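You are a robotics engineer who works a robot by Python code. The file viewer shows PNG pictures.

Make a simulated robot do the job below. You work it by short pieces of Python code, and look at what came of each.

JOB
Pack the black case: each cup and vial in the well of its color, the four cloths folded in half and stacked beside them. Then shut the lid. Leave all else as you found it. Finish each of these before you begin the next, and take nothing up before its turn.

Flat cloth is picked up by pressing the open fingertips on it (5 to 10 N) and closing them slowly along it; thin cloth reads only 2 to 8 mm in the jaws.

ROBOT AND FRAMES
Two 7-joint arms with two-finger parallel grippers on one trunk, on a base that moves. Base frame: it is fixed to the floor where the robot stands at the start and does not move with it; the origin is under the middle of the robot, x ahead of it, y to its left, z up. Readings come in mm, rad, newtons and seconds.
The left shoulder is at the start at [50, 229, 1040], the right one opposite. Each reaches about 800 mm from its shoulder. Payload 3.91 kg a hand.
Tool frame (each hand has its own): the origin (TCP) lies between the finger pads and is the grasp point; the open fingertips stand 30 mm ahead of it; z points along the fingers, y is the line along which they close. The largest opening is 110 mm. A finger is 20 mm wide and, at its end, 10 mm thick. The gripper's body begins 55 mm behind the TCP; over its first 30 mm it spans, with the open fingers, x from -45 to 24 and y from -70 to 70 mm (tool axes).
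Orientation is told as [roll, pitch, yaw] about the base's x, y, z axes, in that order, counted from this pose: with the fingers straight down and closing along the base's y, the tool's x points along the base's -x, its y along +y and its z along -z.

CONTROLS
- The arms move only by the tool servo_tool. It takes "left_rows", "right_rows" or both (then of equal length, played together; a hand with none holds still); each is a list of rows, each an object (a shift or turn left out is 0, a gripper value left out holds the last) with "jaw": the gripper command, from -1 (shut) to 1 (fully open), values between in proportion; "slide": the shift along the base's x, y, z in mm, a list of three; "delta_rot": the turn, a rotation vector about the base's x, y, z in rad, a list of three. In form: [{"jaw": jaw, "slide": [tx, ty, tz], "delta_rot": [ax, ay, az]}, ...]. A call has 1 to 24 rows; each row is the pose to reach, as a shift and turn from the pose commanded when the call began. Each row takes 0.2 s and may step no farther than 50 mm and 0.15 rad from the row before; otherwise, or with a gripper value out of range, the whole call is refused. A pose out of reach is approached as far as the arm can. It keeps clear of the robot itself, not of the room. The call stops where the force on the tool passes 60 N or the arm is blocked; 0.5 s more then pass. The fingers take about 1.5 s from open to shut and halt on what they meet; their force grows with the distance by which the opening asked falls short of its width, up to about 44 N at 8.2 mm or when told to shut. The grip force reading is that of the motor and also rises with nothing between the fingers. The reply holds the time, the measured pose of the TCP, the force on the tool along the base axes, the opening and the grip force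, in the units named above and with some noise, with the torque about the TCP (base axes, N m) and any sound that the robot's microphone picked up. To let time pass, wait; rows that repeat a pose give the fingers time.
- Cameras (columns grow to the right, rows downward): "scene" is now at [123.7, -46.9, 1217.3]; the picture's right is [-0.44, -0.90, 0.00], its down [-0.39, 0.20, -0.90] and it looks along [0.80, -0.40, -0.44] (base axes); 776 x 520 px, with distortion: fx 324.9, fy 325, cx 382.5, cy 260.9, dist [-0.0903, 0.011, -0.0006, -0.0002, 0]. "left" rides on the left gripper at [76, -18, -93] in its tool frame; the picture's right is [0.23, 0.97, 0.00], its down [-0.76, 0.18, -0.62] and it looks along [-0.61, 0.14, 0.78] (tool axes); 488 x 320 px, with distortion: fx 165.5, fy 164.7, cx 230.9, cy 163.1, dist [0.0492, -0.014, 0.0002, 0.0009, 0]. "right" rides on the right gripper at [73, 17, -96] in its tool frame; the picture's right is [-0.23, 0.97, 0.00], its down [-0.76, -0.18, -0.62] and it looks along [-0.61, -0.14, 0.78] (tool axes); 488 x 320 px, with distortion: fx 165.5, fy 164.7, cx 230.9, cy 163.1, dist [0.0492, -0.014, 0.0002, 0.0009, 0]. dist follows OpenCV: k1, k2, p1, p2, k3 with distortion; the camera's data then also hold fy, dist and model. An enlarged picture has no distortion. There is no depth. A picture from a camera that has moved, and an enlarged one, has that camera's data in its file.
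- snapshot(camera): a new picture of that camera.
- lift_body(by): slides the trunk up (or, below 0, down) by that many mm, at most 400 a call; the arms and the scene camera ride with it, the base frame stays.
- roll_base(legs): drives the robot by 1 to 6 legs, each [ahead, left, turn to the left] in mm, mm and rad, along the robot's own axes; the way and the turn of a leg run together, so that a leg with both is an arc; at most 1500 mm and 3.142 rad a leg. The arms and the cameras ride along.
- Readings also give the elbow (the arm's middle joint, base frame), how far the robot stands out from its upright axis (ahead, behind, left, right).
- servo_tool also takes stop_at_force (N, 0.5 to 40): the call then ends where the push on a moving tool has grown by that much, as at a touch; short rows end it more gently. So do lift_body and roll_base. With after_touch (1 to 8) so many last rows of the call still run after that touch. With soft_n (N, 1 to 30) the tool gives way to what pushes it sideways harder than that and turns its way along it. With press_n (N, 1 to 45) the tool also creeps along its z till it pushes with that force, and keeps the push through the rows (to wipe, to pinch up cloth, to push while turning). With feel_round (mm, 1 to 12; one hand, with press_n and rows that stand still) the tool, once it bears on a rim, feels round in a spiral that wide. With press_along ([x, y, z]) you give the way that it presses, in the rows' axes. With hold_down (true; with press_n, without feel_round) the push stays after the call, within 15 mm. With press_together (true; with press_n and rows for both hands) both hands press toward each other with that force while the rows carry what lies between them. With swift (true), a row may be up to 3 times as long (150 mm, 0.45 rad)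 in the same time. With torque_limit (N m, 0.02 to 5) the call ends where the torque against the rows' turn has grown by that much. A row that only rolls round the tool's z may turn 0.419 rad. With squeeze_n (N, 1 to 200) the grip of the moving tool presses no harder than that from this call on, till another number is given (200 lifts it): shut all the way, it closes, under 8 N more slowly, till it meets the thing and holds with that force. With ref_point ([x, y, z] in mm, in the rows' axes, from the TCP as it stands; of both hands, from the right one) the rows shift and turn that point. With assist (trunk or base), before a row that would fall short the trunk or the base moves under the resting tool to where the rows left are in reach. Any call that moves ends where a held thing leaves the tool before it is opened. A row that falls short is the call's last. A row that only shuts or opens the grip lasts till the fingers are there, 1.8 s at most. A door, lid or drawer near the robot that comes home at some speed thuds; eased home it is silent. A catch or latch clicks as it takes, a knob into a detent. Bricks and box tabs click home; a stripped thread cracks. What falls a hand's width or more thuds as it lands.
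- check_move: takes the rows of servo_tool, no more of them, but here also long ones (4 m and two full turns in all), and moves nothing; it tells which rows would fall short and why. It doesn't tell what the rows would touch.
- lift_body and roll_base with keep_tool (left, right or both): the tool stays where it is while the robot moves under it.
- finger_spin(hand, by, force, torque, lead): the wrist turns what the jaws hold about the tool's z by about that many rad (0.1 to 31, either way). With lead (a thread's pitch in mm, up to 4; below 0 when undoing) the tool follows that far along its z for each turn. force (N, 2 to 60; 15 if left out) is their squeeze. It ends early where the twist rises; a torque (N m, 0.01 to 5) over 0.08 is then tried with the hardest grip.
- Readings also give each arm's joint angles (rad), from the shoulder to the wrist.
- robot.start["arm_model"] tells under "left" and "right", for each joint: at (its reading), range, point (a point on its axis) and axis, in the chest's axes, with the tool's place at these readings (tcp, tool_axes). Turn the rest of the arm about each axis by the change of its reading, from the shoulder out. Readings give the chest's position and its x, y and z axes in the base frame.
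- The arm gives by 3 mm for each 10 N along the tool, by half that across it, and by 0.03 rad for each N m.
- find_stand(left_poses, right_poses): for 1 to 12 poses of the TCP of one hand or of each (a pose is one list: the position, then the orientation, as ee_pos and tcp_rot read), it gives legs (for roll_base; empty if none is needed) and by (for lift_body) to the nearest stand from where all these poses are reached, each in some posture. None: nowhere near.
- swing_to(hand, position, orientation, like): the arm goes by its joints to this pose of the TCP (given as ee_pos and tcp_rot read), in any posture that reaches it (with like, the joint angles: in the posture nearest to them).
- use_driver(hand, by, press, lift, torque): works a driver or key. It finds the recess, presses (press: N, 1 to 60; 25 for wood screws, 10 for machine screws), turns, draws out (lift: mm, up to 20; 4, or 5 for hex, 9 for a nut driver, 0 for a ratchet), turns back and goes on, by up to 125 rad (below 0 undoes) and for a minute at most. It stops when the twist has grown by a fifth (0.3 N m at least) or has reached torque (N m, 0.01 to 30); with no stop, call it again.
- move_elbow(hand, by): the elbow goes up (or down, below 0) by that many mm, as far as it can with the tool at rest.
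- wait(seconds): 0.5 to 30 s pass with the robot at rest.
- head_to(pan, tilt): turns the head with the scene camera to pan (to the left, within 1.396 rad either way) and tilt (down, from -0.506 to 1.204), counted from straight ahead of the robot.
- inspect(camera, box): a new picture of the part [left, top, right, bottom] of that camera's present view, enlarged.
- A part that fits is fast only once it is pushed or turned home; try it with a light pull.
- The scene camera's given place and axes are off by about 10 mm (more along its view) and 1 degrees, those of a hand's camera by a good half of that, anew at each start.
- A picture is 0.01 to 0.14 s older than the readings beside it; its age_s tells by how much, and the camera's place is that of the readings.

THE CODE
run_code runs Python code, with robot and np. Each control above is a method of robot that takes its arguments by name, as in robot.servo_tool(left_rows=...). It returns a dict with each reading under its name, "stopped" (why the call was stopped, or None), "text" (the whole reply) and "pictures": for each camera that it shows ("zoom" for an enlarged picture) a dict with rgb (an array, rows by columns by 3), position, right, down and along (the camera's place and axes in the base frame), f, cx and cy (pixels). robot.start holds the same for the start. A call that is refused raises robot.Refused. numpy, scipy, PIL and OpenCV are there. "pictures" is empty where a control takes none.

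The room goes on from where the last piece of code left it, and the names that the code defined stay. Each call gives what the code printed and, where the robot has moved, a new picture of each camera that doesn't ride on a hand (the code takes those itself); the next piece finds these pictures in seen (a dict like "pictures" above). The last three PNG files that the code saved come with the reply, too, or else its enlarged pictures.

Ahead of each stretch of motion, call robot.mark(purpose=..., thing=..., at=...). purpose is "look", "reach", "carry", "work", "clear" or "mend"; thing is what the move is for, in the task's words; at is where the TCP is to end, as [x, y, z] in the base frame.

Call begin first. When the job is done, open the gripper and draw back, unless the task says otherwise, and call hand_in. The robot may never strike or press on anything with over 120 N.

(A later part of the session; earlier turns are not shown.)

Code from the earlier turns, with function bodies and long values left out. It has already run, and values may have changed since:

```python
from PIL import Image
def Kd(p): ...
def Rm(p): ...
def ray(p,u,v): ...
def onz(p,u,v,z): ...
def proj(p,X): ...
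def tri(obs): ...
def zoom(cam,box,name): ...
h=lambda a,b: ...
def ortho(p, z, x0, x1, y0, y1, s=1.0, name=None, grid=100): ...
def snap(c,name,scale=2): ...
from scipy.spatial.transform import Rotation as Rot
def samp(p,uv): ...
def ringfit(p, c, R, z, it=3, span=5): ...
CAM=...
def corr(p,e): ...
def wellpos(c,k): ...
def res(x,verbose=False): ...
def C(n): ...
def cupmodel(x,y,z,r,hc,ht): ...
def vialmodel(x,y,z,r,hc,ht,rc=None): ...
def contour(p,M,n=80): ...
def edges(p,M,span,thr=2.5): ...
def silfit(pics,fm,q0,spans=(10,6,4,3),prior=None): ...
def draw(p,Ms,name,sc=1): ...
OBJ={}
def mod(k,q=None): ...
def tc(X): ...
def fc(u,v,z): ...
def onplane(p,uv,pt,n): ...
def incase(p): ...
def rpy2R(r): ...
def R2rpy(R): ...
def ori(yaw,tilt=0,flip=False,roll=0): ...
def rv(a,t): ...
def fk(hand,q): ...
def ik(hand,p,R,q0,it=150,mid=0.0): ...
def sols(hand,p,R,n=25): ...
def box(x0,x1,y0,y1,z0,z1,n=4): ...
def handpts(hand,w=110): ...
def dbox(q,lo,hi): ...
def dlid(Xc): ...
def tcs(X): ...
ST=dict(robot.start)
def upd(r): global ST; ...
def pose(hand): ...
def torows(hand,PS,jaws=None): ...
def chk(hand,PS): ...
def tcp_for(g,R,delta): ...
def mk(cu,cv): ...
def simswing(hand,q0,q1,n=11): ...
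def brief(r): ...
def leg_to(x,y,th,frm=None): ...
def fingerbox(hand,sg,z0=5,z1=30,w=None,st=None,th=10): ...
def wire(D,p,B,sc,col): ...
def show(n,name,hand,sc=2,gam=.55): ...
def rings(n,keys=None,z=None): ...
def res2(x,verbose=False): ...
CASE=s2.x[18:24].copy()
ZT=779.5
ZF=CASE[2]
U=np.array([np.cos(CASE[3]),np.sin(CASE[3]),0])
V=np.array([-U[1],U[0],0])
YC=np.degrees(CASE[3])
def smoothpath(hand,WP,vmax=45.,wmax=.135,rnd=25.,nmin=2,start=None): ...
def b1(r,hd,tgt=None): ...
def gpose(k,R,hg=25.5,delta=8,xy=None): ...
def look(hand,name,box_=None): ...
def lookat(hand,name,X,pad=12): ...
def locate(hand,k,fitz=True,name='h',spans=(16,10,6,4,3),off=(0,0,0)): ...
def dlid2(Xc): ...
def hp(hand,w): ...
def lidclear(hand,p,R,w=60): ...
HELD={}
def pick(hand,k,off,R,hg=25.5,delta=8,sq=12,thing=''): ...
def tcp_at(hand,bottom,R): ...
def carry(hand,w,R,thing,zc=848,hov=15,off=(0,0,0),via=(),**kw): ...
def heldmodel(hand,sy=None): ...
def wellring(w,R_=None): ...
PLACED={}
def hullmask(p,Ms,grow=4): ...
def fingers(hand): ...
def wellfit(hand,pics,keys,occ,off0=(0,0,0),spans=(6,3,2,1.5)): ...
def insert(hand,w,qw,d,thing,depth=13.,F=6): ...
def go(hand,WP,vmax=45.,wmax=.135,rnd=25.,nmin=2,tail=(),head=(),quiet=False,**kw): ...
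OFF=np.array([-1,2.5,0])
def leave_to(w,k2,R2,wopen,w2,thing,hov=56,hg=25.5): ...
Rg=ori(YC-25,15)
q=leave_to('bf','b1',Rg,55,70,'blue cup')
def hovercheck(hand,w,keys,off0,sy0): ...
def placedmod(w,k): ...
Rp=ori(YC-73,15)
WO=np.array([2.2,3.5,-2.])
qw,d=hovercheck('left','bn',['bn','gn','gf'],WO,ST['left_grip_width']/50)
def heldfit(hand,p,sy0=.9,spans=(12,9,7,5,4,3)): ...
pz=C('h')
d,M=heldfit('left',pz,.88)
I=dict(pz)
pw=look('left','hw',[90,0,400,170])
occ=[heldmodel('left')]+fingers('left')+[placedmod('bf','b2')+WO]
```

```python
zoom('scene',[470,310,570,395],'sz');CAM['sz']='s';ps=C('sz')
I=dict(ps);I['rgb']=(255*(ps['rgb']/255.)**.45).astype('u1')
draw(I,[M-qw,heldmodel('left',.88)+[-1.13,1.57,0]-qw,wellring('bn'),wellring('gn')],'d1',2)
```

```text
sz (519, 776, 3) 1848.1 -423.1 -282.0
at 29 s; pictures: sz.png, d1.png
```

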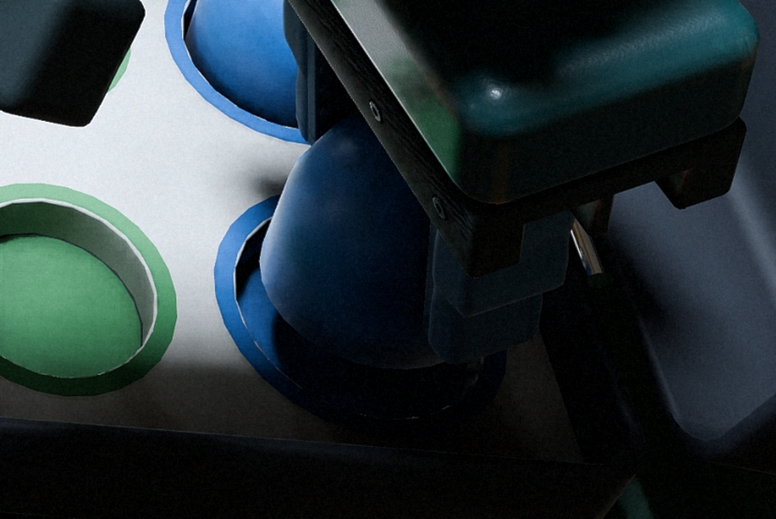

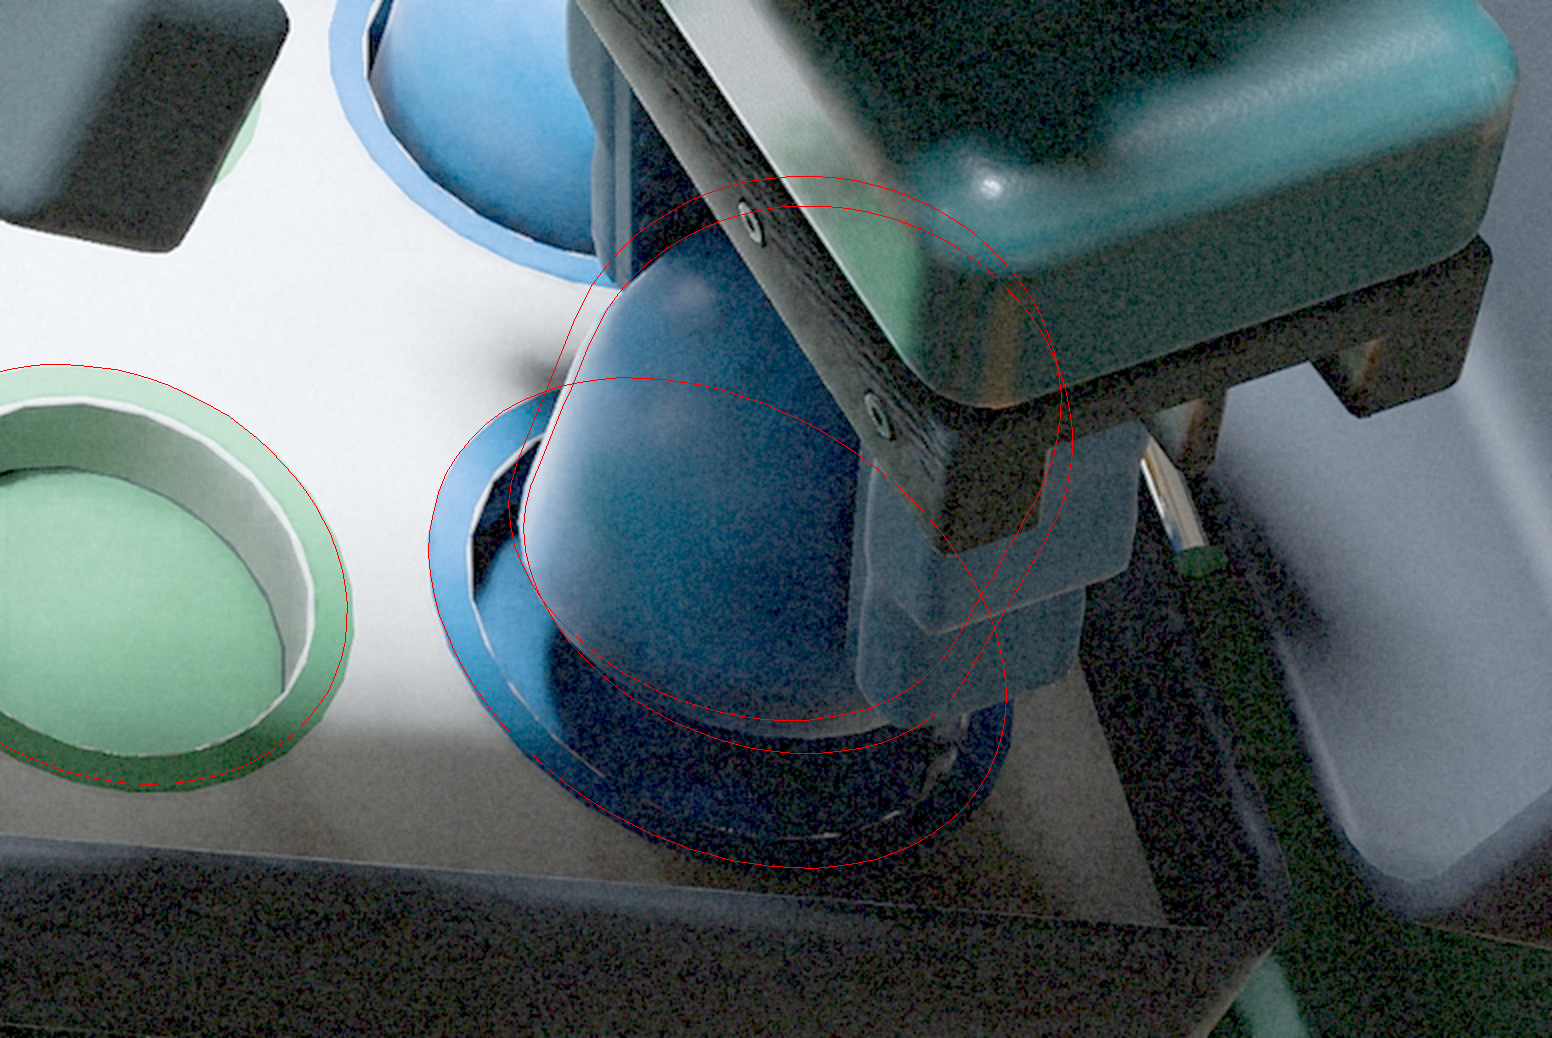

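```python
dep=insert('left','bn',np.array([1.9,3.0,-2.6]),np.array([-.1,.1,-3.3]),'blue cup',depth=14)
p=look('left','h',[130,40,330,190]);Image.fromarray((255*(p['rgb']/255.)**.6).astype('u1')).resize((976,642),Image.LANCZOS).save('d1.png')
```

```text
t 30.9 left [561.4, -138.7, 834.7] err [0.53 0.02 1.53] F [-0.6, 0.2, 3.1] w 44.2 4.9 q [ 1.78 -0.02 -1.83  1.63 -1.47  1.04 -2.79] stop None ["left joints allow a turn about the tool's z of: [0.175, -6.283]"]
depth in well 12.5
at 31 s; pictures: scene, d1.png
```

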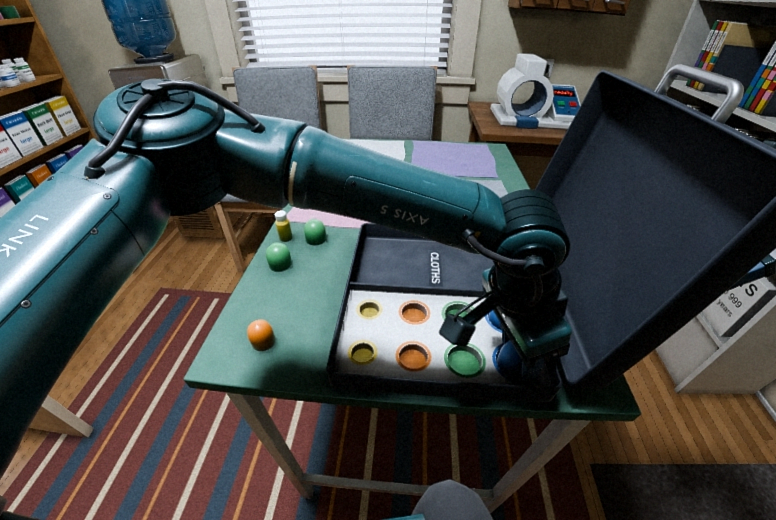

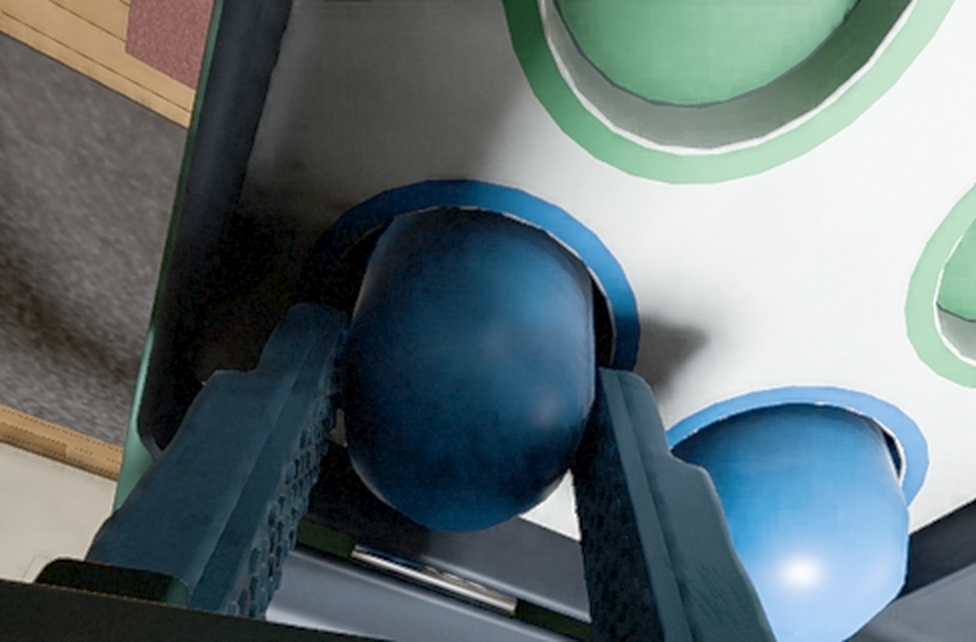

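```python
Rg=ori(YC-18,15);OFF=np.array([-.8,2.8,0])
q=leave_to('bn','g1',Rg,55,62,'green cup',hov=54,hg=24)
zoom('scene',[430,280,560,395],'d2');
```

```text
t 34.6 left [685.9, 276.9, 877.1] err [-0.39  0.78 -1.65] F [-0.1, 0.1, 0.1] w 62.2 0.1 q [ 1.89  0.79 -1.97  1.5  -1.43  1.18 -2.79] stop None ["left joints allow a turn about the tool's z of: [0.175, -5.934]"]
g1 offset [-1.83  2.72  0.  ] res 0.58
d2 (519, 776, 3) 1392.5 -112.1 -82.3
at 35 s; pictures: scene, d1.png, d2.png
```

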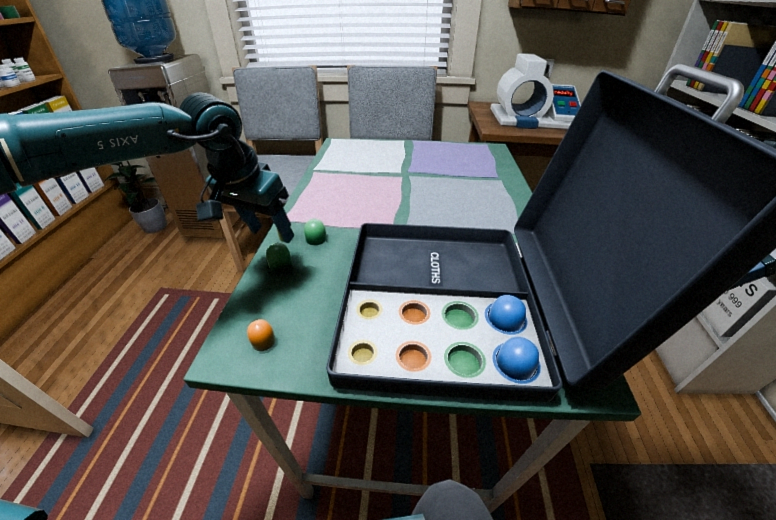

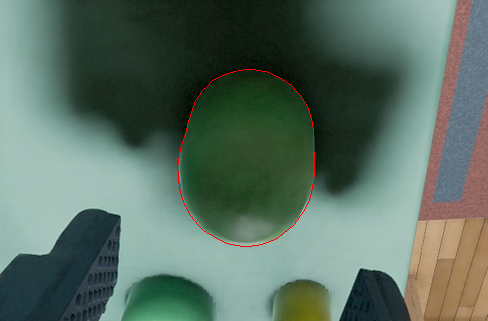

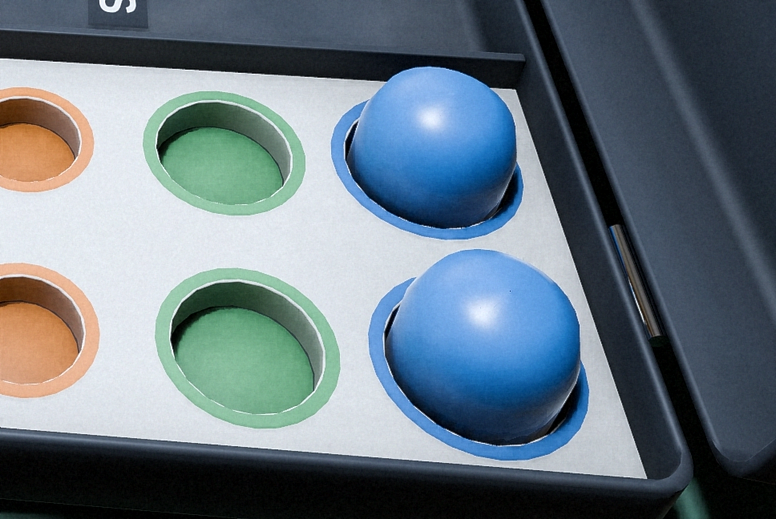

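```python
def heldfit(hand,p,sy0=.9,spans=(9,7,5,4,3),dz=-2.):
    p_,R=pose(hand);y=R[:,1].copy();y[2]=0;y/=np.linalg.norm(y);x=np.cross(y,[0,0,1.]);z=np.array([0,0,1.])
    fm=lambda q:heldmodel(hand,q[2])+x*(q[0]-100)+y*(q[1]-100)+z*dz
    q,e=silfit([p],fm,[100,100,sy0],spans=spans,prior=lambda q:[(q[1]-100)/.5,(q[2]-sy0)/.03])
    d=x*(q[0]-100)+y*(q[1]-100)+z*dz;print('held shift',d,'(x,y)',q[[0,1]]-100,'sy',round(q[2],3),'res',round(e,2));return d,fm(q)
def hovercheck(hand,w,keys,off0,sy0,dz=-2.):
    pz=lookat(hand,'h',np.r_[wellring(w),heldmodel(hand)],22);pw=look(hand,'hw',[90,0,380,170])
    occ=[heldmodel(hand)]+fingers(hand)+[placedmod(a,b)+off0 for a,b in PLACED.items()]
    qw=wellfit(hand,[pz,pw],keys,occ,off0,spans=(4,3,2,1.5))
    d,M=heldfit(hand,pz,sy0,dz=dz)
    I=dict(pz);I['rgb']=(255*(pz['rgb']/255.)**.55).astype('u1')
    r_={'y':15.3,'o':19.3,'g':23.3,'b':27.3}[w[0]]
    draw(I,[M,wellring(w)+qw,wellring(w,r_)+qw],'d1',2);return qw,d
pick('left','g1',q,Rg,hg=24.5,sq=6,thing='green cup')
Rp=ori(YC-50,15);WO=np.array([2.0,3.3,-2.])
carry('left','gf',Rp,'green cup',off=WO,hov=16)
qw,d=hovercheck('left','gf',['gf','gn','of','on'],WO,ST['left_grip_width']/42.5)
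```

```text
t 37.9 left [685.4, 275.2, 826.1] err [ 0.13 -0.85  0.85] F [0.1, 0.0, 0.5] w 38.0 6.8 q [ 1.79  0.79 -2.    1.51 -1.5   1.07 -2.75] stop None ["left joints allow a turn about the tool's z of: [0.175, -5.76]"]
held {'k': 'g1', 'b': array([ 7.11,  0.  , 46.37]), 'up': array([-0.26,  0.  , -0.96])}
t 40.6 left [625.9, -59.4, 858.8] err [-0.43 -0.21 -0.54] F [0.1, 0.2, -0.2] w 37.4 4.4 q [ 1.82  0.15 -1.86  1.59 -1.45  1.1  -2.59] stop None ["left joints allow a turn about the tool's z of: [0.349, -6.109]"]
well offset [ 1.83  3.08 -2.18] n 248 med 0.18 {'gf': 68, 'gn': 56, 'of': 124, 'on': 0}
held shift [ 0.84 -0.25 -2.  ] (x,y) [0.79 0.37] sy 0.893 res 0.45
at 41 s; pictures: scene, d1.png
```

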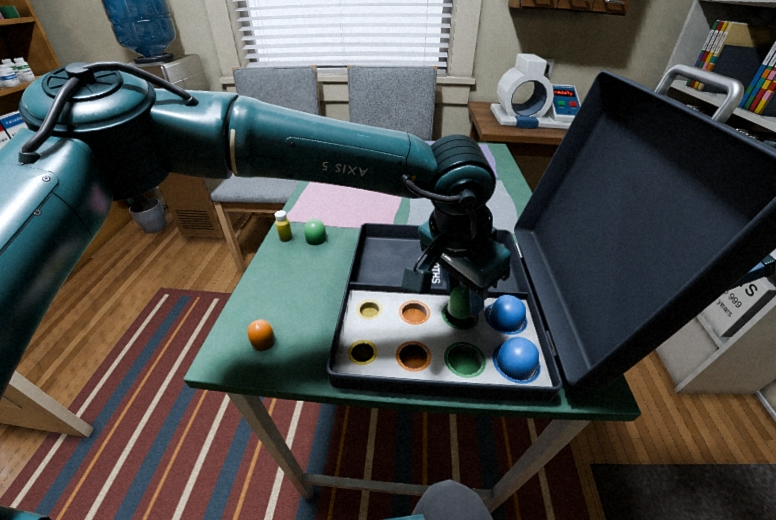

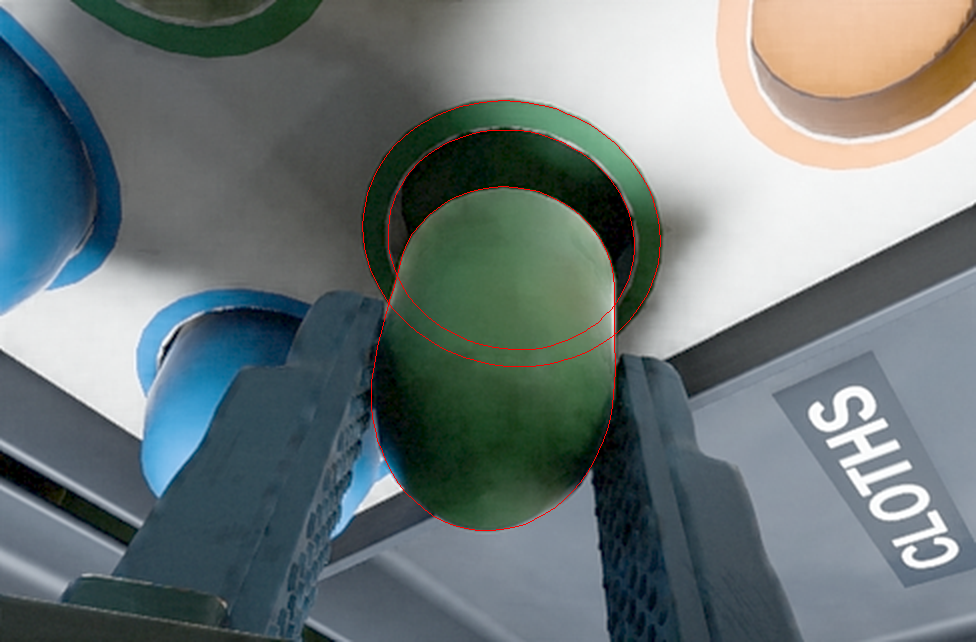

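```python
dep=insert('left','gf',qw,d,'green cup',depth=13.5)
if dep>10:
    Rg=ori(YC+2,15);OFF=np.array([-1.8,2.4,0])
    q=leave_to('gf','v1',Rg,47,42,'vial',hov=58,hg=28)
    zoom('scene',[390,280,560,395],'d2');
```

```text
t 42.3 left [625.9, -58.4, 831.9] err [0.4  0.68 0.23] F [-0.1, 0.2, -0.1] w 37.4 4.2 q [ 1.79  0.14 -1.9   1.59 -1.49  1.05 -2.58] stop None ["left joints allow a turn about the tool's z of: [0.349, -6.109]"]
depth in well 13.3
t 45.8 left [763.1, 300.4, 887.2] err [-0.45 -0.21  0.45] F [0.0, 0.0, 0.2] w 43.4 0.0 q [ 1.82  0.55 -1.96  1.03 -1.38  1.23 -2.65] stop None ["left joints allow a turn about the tool's z of: [0.349, -5.76]"]
v1 offset [-0.99  3.69  0.  ] res 0.79
d2 (519, 776, 3) 1391.3 -25.8 -81.9
at 46 s; pictures: scene, d1.png, d2.png
```

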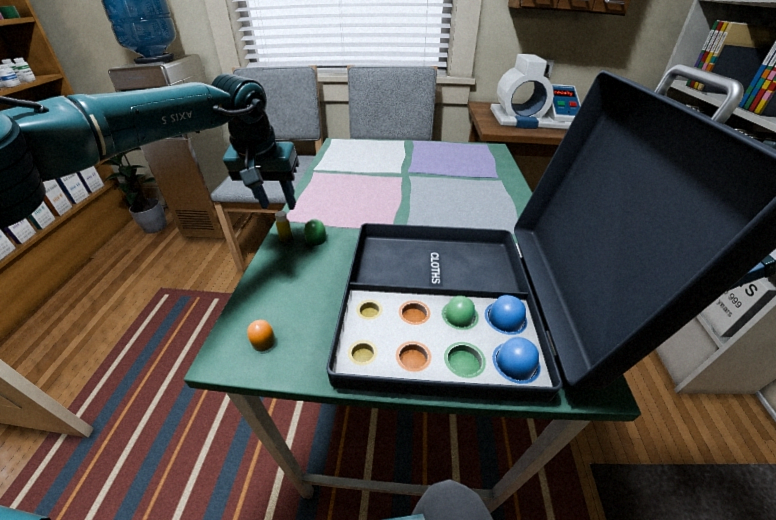

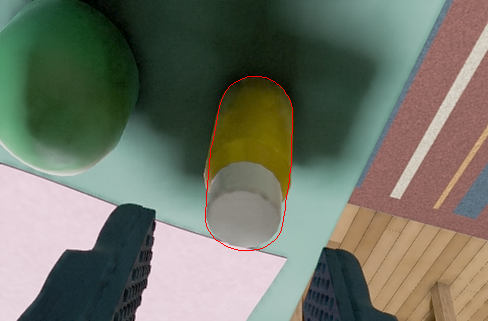

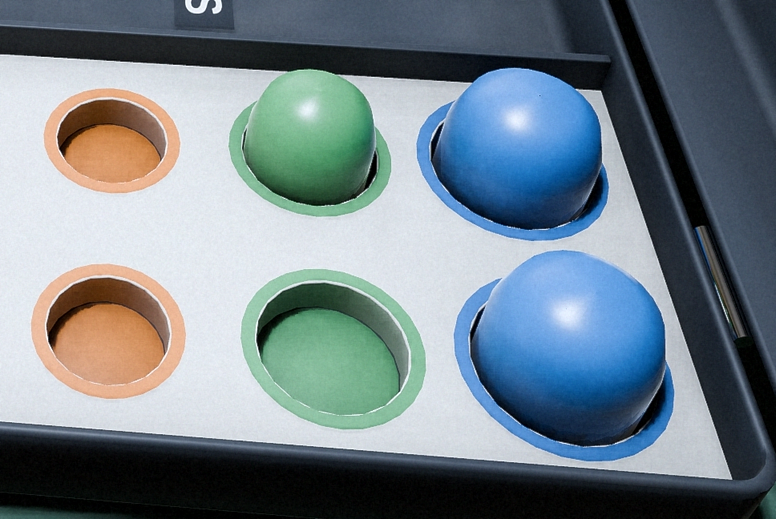

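```python
ph=C('h');k='v1';x0,y0=OBJ[k][:2]
q_,e=silfit([C('a1'),C('b1'),C('s3c'),C('z1')],lambda q:vialmodel(q[0],q[1],ZT,*q[2:]),[x0,y0,13.2,44,61,10.5],spans=(4,3,2));print(q_,e)
q2,e=silfit([ph],lambda q:vialmodel(q[0],q[1],ZT,q[2],q[3],q_[4],q[4]),[x0-1,y0+3.7,13.2,44,10.5],spans=(6,4,3,2));print(q2,e)
OBJ[k]=np.r_[q_[:2],q2[2],q2[3],q_[4],q2[4]];q=np.r_[q2[:2]-q_[:2],0];print(OBJ[k],q)
assert np.linalg.norm(q-[-1,3.5,0])<2.5
pick('left','v1',q,Rg,hg=28.5,delta=10,sq=10,thing='vial')
Rp=ori(YC-35,15);WO=np.array([1.5,3.3,-1.5])
carry('left','yf',Rp,'vial',off=WO,hov=16)
qw,d=hovercheck('left','yf',['yf','yn','of','on'],WO,1.0,dz=0)
```

```text
[770.88 299.25  13.51  41.12  62.14  10.18] 0.45245155427227246
[770.56 302.71  13.94  39.36   9.44] 0.29921220424094486
[770.88 299.25  13.94  39.36  62.14   9.44] [-0.32  3.46  0.  ]
t 48.3 left [765.7, 301.8, 827.1] err [ 0.23  0.02 -0.22] F [-0.2, -0.1, 0.4] w 27.1 6.8 q [ 1.71  0.54 -1.97  1.02 -1.42  1.13 -2.64] stop None ["left joints allow a turn about the tool's z of: [0.349, -5.76]"]
held {'k': 'v1', 'b': array([ 7.55,  0.  , 47.26]), 'up': array([-0.26,  0.  , -0.97])}
t 51.0 left [604.7, 78.3, 860.9] err [-0.1   0.03  0.09] F [-0.1, 0.2, -0.2] w 27.1 7.3 q [ 1.9   0.55 -1.95  1.89 -1.53  1.09 -2.42] stop None ["left joints allow a turn about the tool's z of: [0.524, -5.411]"]
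well offset [ 1.29  2.26 -2.58] n 243 med 0.15 {'yf': 35, 'yn': 36, 'of': 111, 'on': 61}
held shift [0.2  0.11 0.  ] (x,y) [0.13 0.19] sy 1.006 res 0.46
at 51 s; pictures: scene, d1.png
```

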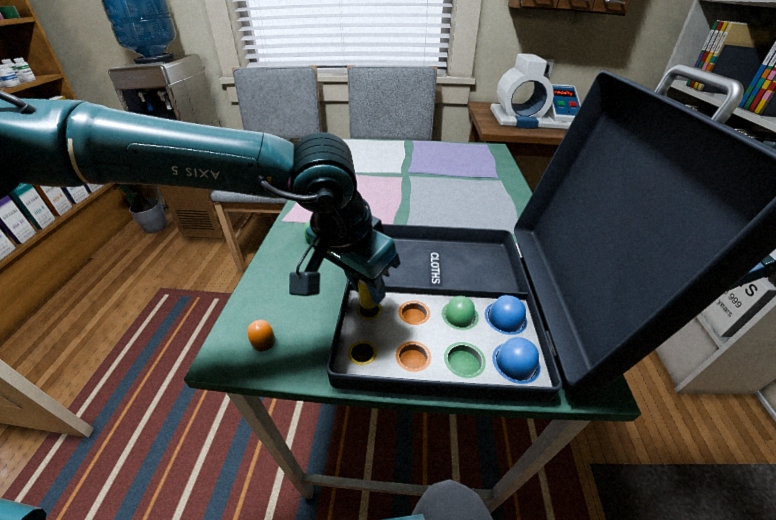

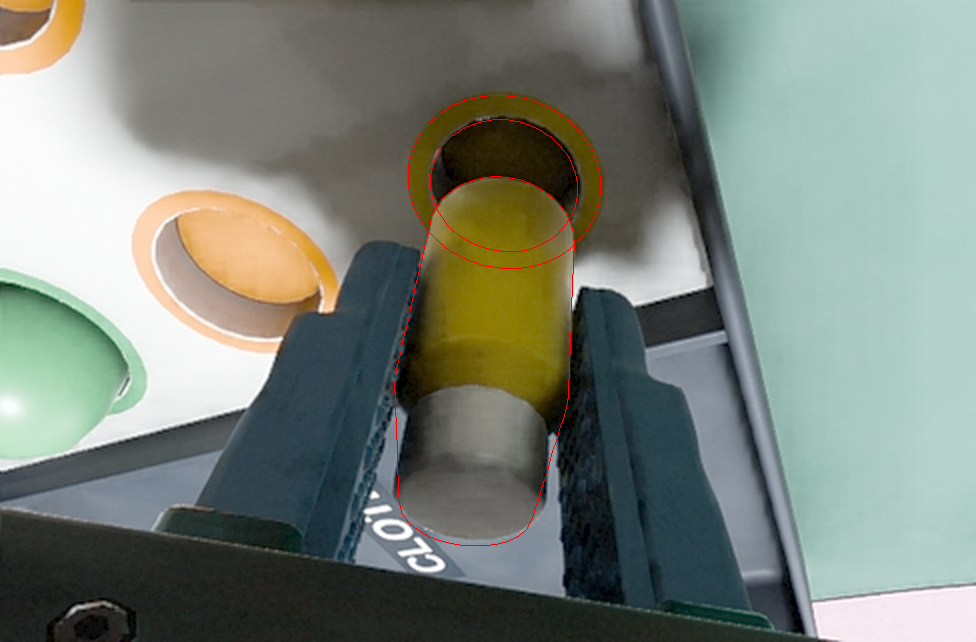

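```python
dep=insert('left','yf',qw,d,'vial',depth=13)
if dep>10:
    Rg=ori(YC-10,15);OFF=np.array([-1.,3.,0])
    q=leave_to('yf','g2',Rg,36,62,'green cup',hov=54,hg=24)
    zoom('scene',[340,280,560,395],'d2');
```

```text
t 52.8 left [605.1, 77.4, 831.2] err [0.54 0.02 0.46] F [-0.6, 0.4, 1.1] w 27.1 7.7 q [ 1.85  0.53 -1.98  1.89 -1.6   1.05 -2.39] stop None ["left joints allow a turn about the tool's z of: [0.524, -5.411]"]
depth in well 12.6
t 56.0 left [774.9, 239.7, 878.0] err [-0.94  0.77 -0.75] F [0.1, 0.0, 0.1] w 62.2 0.0 q [ 1.79  0.46 -1.94  1.03 -1.36  1.19 -2.78] stop None ["left joints allow a turn about the tool's z of: [0.175, -5.934]"]
g2 offset [-1.03  3.71  0.  ] res 0.59
d2 (519, 776, 3) 1101.2 146.4 -10.7
at 56 s; pictures: scene, d1.png, d2.png
```

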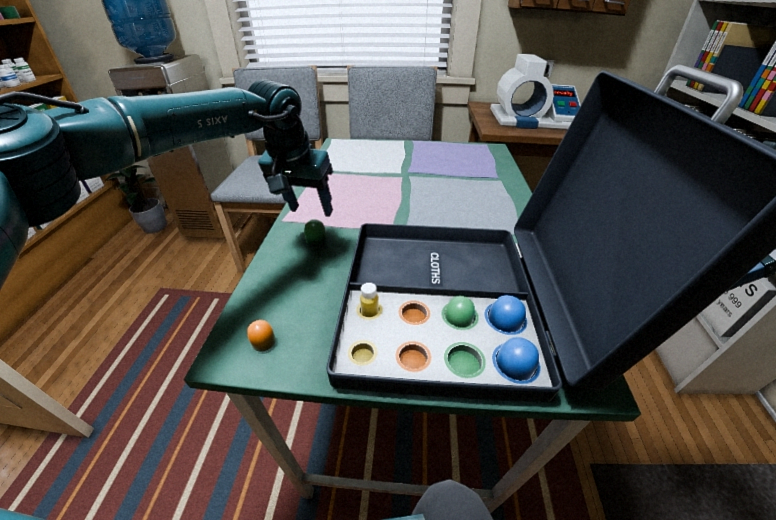

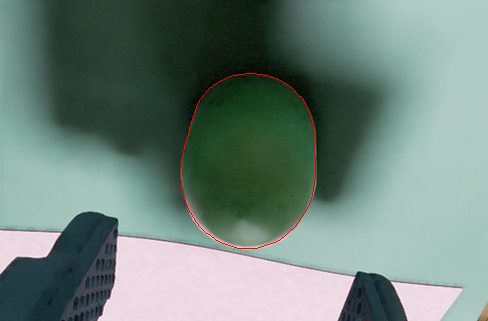

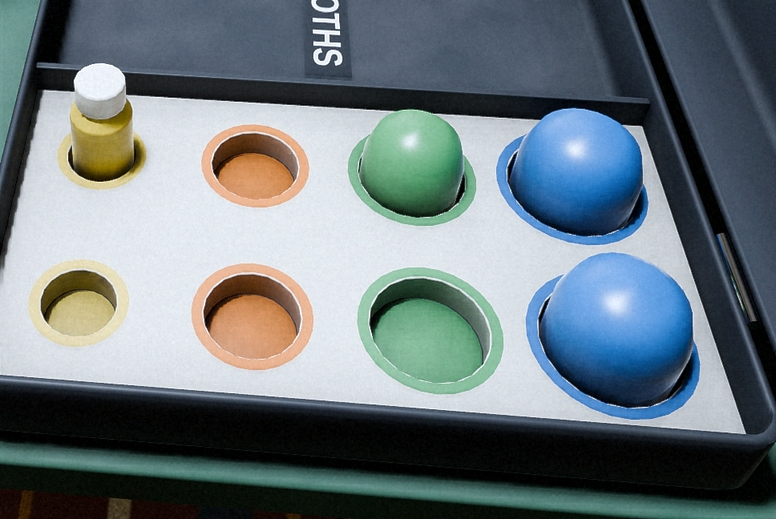

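```python
pick('left','g2',q,Rg,hg=24.5,sq=6,thing='green cup')
Rp=ori(YC-55,15);WO=np.array([1.7,2.8,-2.3])
carry('left','gn',Rp,'green cup',off=WO,hov=16,zc=872)
qw,d=hovercheck('left','gn',['gn','gf','of','on','bn'],WO,ST['left_grip_width']/42.5)
```

```text
t 60.1 left [775.9, 239.2, 825.7] err [ 0.09 -0.45  0.45] F [0.1, 0.3, 0.3] w 35.5 17.3 q [ 1.7   0.44 -1.95  1.   -1.39  1.12 -2.78] stop None ["left joints allow a turn about the tool's z of: [0.175, -5.934]"]
held {'k': 'g2', 'b': array([ 6.34,  0.  , 46.1 ]), 'up': array([-0.25, -0.  , -0.97])}
t 63.5 left [548.3, -71.2, 858.4] err [-0.31 -0.92 -0.18] F [0.0, -0.2, -0.2] w 34.9 8.7 q [ 1.89  0.17 -1.87  1.87 -1.52  1.05 -2.41] stop None ["left joints allow a turn about the tool's z of: [0.524, -6.283]"]
well offset [ 1.7   2.78 -1.8 ] n 330 med 0.17 {'gn': 67, 'gf': 22, 'of': 109, 'on': 108, 'bn': 24}
held shift [ 0.7 -0.1 -2. ] (x,y) [0.55 0.44] sy 0.838 res 0.45
at 63 s; pictures: scene, d1.png
```

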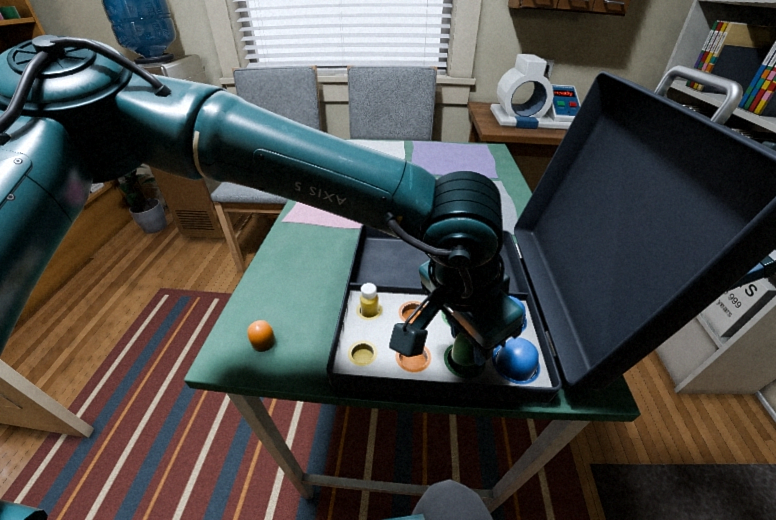

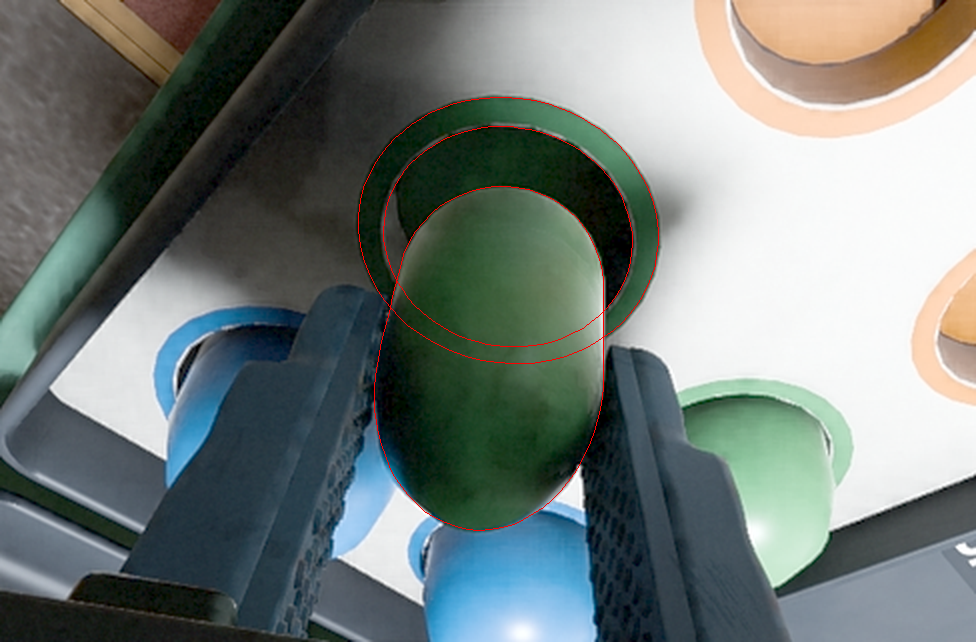

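```python
dep=insert('left','gn',qw,d,'green cup',depth=13.5)
if dep>10:
    Rg=ori(YC-25,15);OFF=np.array([0.,3.3,0])
    q=leave_to('gn','o1',Rg,47,54,'orange cup',hov=52,hg=23.5)
    zoom('scene',[340,280,560,395],'d2');
```

```text
t 65.2 left [548.4, -69.1, 831.8] err [0.56 1.16 0.22] F [-0.1, -0.1, -0.3] w 34.9 8.6 q [ 1.84  0.16 -1.91  1.87 -1.58  1.02 -2.38] stop None ["left joints allow a turn about the tool's z of: [0.524, -5.411]"]
depth in well 13.3
t 68.0 left [516.0, 219.0, 876.1] err [-0.64 -0.53 -0.15] F [0.0, -0.1, 0.3] w 53.9 0.0 q [ 2.09  1.12 -2.08  2.26 -1.59  1.2  -2.46] stop None ["left joints allow a turn about the tool's z of: [0.524, -5.411]"]
o1 offset [0.29 2.52 0.  ] res 0.51
d2 (519, 776, 3) 1101.2 146.4 -10.7
at 68 s; pictures: scene, d1.png, d2.png
```

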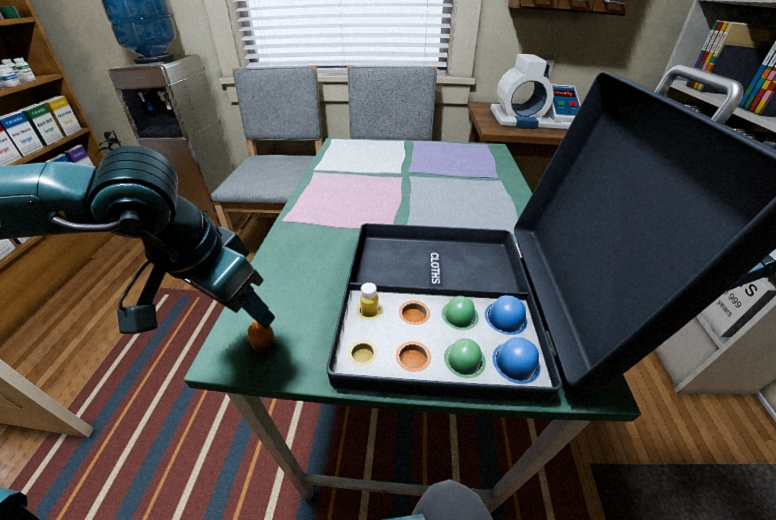

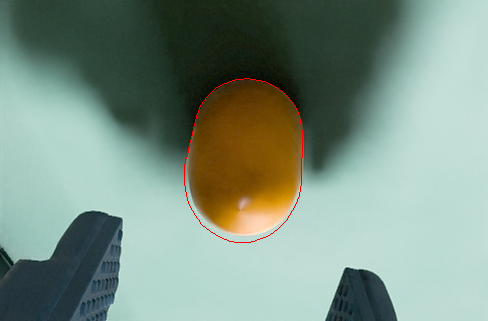

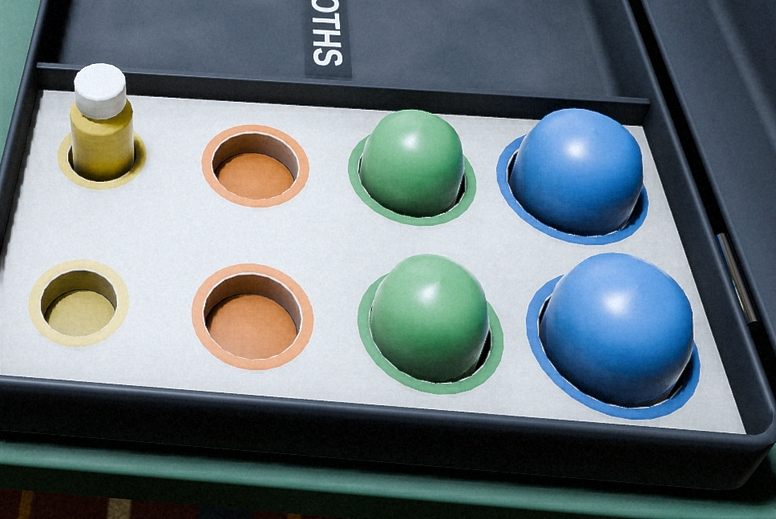

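```python
ph=C('h');k='o1';x0,y0=OBJ[k][:2]
q2,e=silfit([ph],lambda q:cupmodel(q[0],q[1],ZT,q[2],q[3],q[4]),[x0+.3,y0+2.5,17.5,21,43],spans=(8,6,4,3,2),prior=lambda q:[(q[4]-43.5)/.7,(q[2]-17.5)/.3]);print(q2,e)
OBJ[k][2:]=q2[2:];q=np.r_[q2[:2]-[x0,y0],0];print(q);draw(ph,[mod(k)+q],'d2',1)
assert np.linalg.norm(q-[.3,2.5,0])<2
def pick(hand,k,off,R,hg=25.5,delta=8,sq=12,thing='',wclose=0,via=()):
    c=np.r_[OBJ[k][:2],ZT]+off
    tp=tcp_for(c+[0,0,hg],R,delta)
    robot.mark(purpose='reach',thing=thing,at=tp.tolist())
    r=go(hand,list(via)+[(tp,R)],vmax=25,rnd=10,tail=[wclose],squeeze_n=sq)
    p,Rr_=pose(hand);b=Rr_.T@(c-p);b[1]=0
    HELD[hand]=dict(k=k,b=b,up=Rr_.T@np.array([0,0,1.]));print('held',HELD[hand]);return r
pick('left','o1',q,Rg,hg=23.5,sq=8,thing='orange cup',wclose=29)
assert ST['left_grip_force']>2.5
Rp=ori(YC-45,15);WO=np.array([1.7,2.8,-2.2])
carry('left','of',Rp,'orange cup',off=WO,hov=16,zc=866)
qw,d=hovercheck('left','of',['of','on','yn','gn','gf'],WO,ST['left_grip_width']/34.5,dz=-1.5)
```

```text
[522.73 217.13  17.75  16.33  42.76] 0.44632318261615467
[0.64 2.53 0.  ]
t 71.1 left [517.2, 218.5, 824.5] err [-0.07 -0.25  0.25] F [0.1, -0.2, 0.2] w 31.3 4.7 q [ 1.96  1.1  -2.13  2.25 -1.75  1.1  -2.4 ] stop None ["left joints allow a turn about the tool's z of: [0.524, -5.411]"]
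held {'k': 'o1', 'b': array([ 6.29,  0.  , 44.92]), 'up': array([-0.26,  0.  , -0.97])}
t 72.7 left [570.1, 105.1, 907.6] err [-45.09  95.56  50.07] F [-0.1, 0.0, 0.0] w 29.3 0.0 q [ 2.04  0.68 -1.93  2.03 -1.43  1.17 -2.45] stop stopped in row 7 (left hand): the held thing left the tool; the commanded pose is now the measured one ["left joints allow a turn about the tool's z of: [0.524, -5.76]", 'stopped in row 7 (left hand): the held thing left the tool; the commanded pose is now the measured one']
well offset [ 1.4   2.82 -1.6 ] n 288 med 0.17 {'of': 95, 'on': 121, 'yn': 46, 'gn': 6, 'gf': 20}
held shift [ 0.8 -0.7 -1.5] (x,y) [ 1.03 -0.26] sy 0.845 res 0.78
at 73 s; pictures: scene, d2.png, d1.png
```

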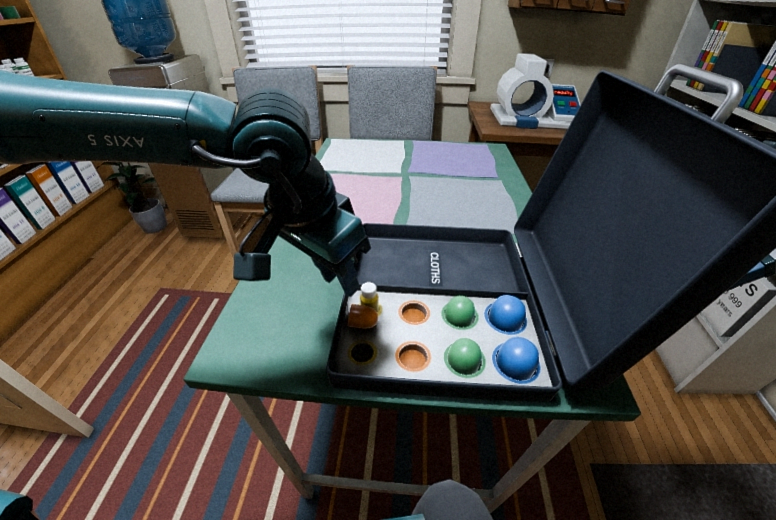

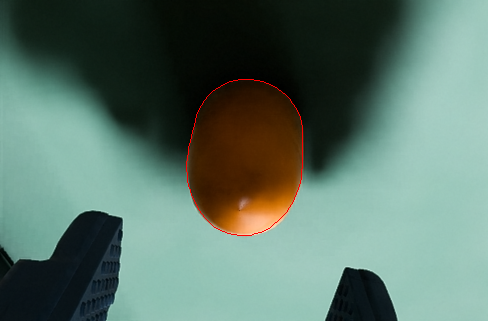

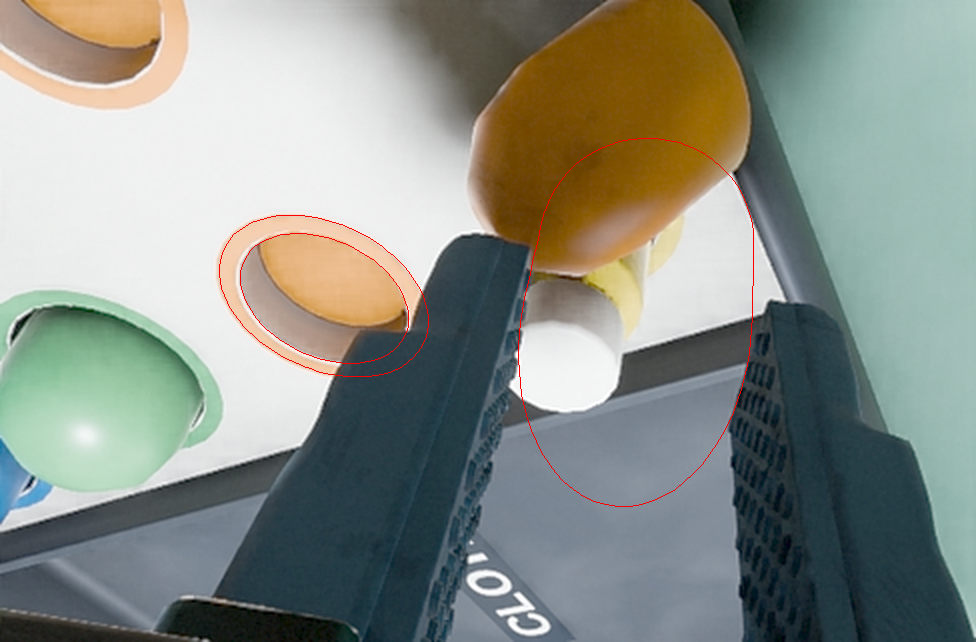

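```python
r=upd(robot.wait(seconds=1.0));brief(r)
snap('left','d1');zoom('scene',[310,265,450,390],'m1');CAM['m1']='s'
```

```text
t 75.1 stopped None
  left [570.0, 105.2, 907.7] [0.002, -0.253, -0.469] F [-0.2, -0.1, 0.0] w 29.3 0.1 q [2.04, 0.677, -1.932, 2.033, -1.431, 1.169, -2.449] el [380.0, 382.1, 1146.0]
  right [691.6, -358.8, 925.3] [0.002, 0.875, -1.422] F [-0.5, 0.0, -0.3] w 110.0 0.0 q [1.316, 1.185, -1.169, 1.255, -0.838, 1.62, -1.449] el [416.1, -540.0, 1012.2]
   ['robot x, y, heading: [164.0, -57.7, 0.141]']
m1 (519, 776, 3) 1322.3 398.2 -16.6
at 75 s; pictures: scene, d1.png, m1.png
```

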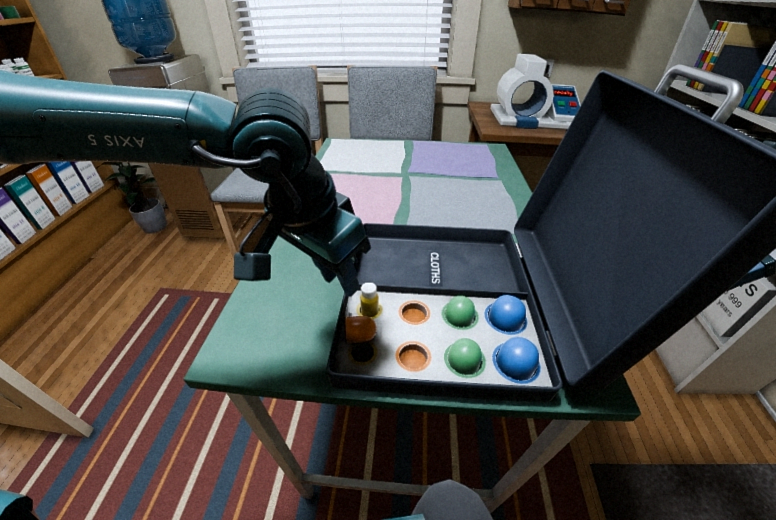

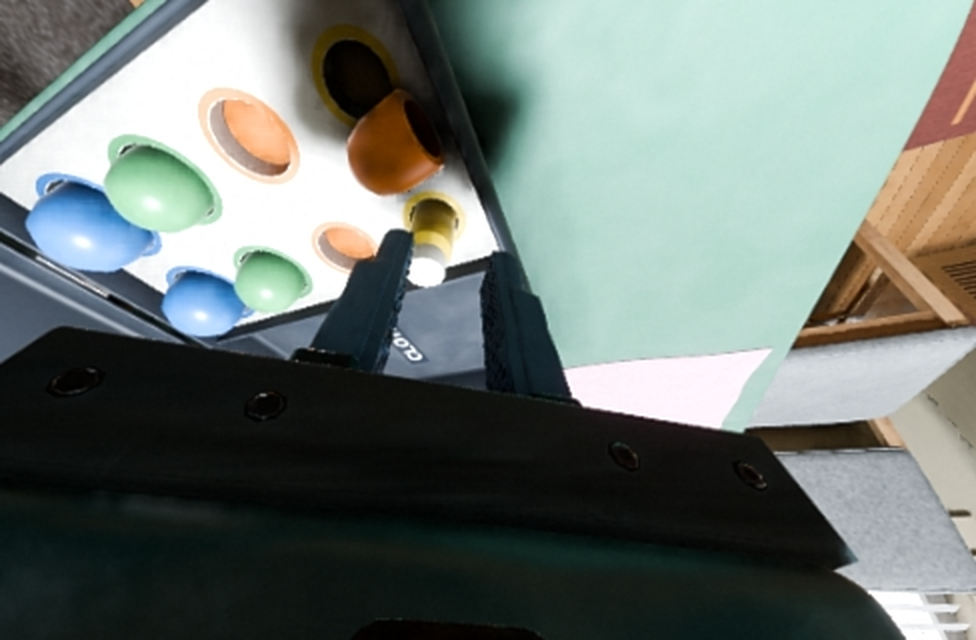

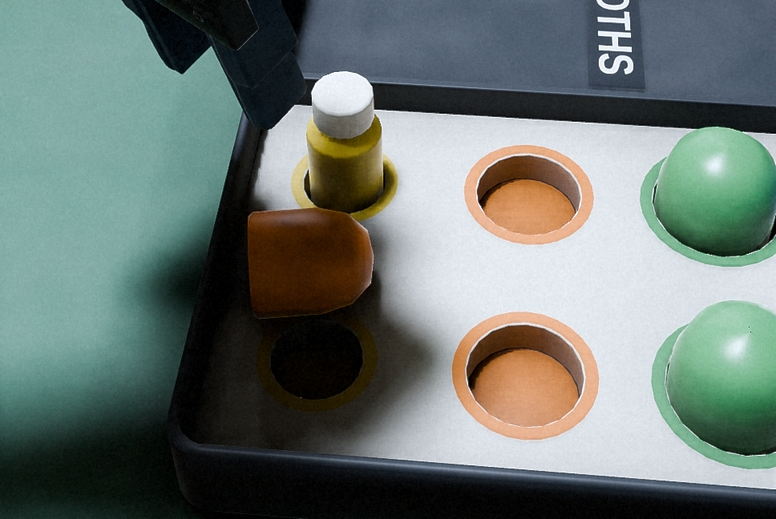

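```python
def lying(q,shape=(17.6,22,42.5)):
    # q: rim-centre u,v ; axis heading (deg from u) ; pitch deg ; z of rim centre
    M=cupmodel(0,0,0,*shape);a=np.radians(q[2]);b=np.radians(q[3])
    ax=(U*np.cos(a)+V*np.sin(a))*np.cos(b)+np.array([0,0,np.sin(b)]);e1=np.cross(ax,[0,0,1.]);e1/=np.linalg.norm(e1);e2=np.cross(ax,e1)
    return M@np.array([e1,e2,ax])+fc(q[0]-100,q[1]-100,q[4])
ps=C('m1');X=tc(onz(ps,250,265,ZF+17.5));print(X)
pl=look('left','m2',[150,20,250,120]);pl2=dict(pl);pl2['position']=pl['position']-np.array([1.4,2.8,-1.6])
for pics in([ps],[pl2],[ps,pl2]):
    ql,e=silfit(pics,lying,[X[0]+100,X[1]+100,-90,1,ZF+17.6],spans=(14,10,6,4,3),prior=lambda q:[(q[4]-ZF-17.6)/.5,q[3]/3]);print(ql-[100,100,0,0,0],e)
draw(ps,[lying(ql)],'d1');draw(pl2,[lying(ql)],'d2',2)
qL=np.array(ST['left_joint angles'])
cp=np.array([162.6,-62.3,1038.8]);Rc=Rot.from_euler('z',.1456).as_matrix()
for yaw in(-90,-80,-70):
  for al in(35,45):
    R_=ori(YC+yaw,-al);g=fc(ql[0]-100,ql[1]-118,ZF+17.6)
    q1,ep,er,el=ik('left',Rc.T@(tcp_for(g,R_,6)-cp),Rc.T@R_,qL);print(yaw,al,q1,round(ep,1),round(er,3),el)
```

```text
[ 22.34  25.18 816.21]
[ 17.67  23.8  -79.17  -0.95 822.32] 0.36664416031008784
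[ 22.78  26.06 -84.04  13.26 812.38] 0.6900701019525854
[ 22.23  24.7  -81.43  -0.71 816.8 ] 0.9301762367402375
-90 35 [ 1.74  0.08 -1.91  1.61 -1.47  1.86 -2.97] 0.1 0.263 [357.25 235.22  45.19]
-90 45 [ 1.77 -0.05 -2.02  1.51 -1.41  1.91 -2.97] 0.1 0.276 [354.33 194.31  51.59]
-80 35 [ 1.72  0.08 -1.9   1.53 -1.4   1.87 -2.97] 0.1 0.163 [357.93 234.43  40.4 ]
-80 45 [ 1.74 -0.06 -2.02  1.41 -1.33  1.94 -2.97] 0.1 0.198 [355.41 193.92  44.5 ]
-70 35 [ 1.72  0.08 -1.92  1.46 -1.31  1.87 -2.97] 0.1 0.064 [357.88 234.01  40.82]
-70 45 [ 1.74 -0.06 -2.03  1.32 -1.23  1.95 -2.97] 0.1 0.119 [355.78 193.67  41.63]
at 75 s; pictures: d1.png, d2.png
```

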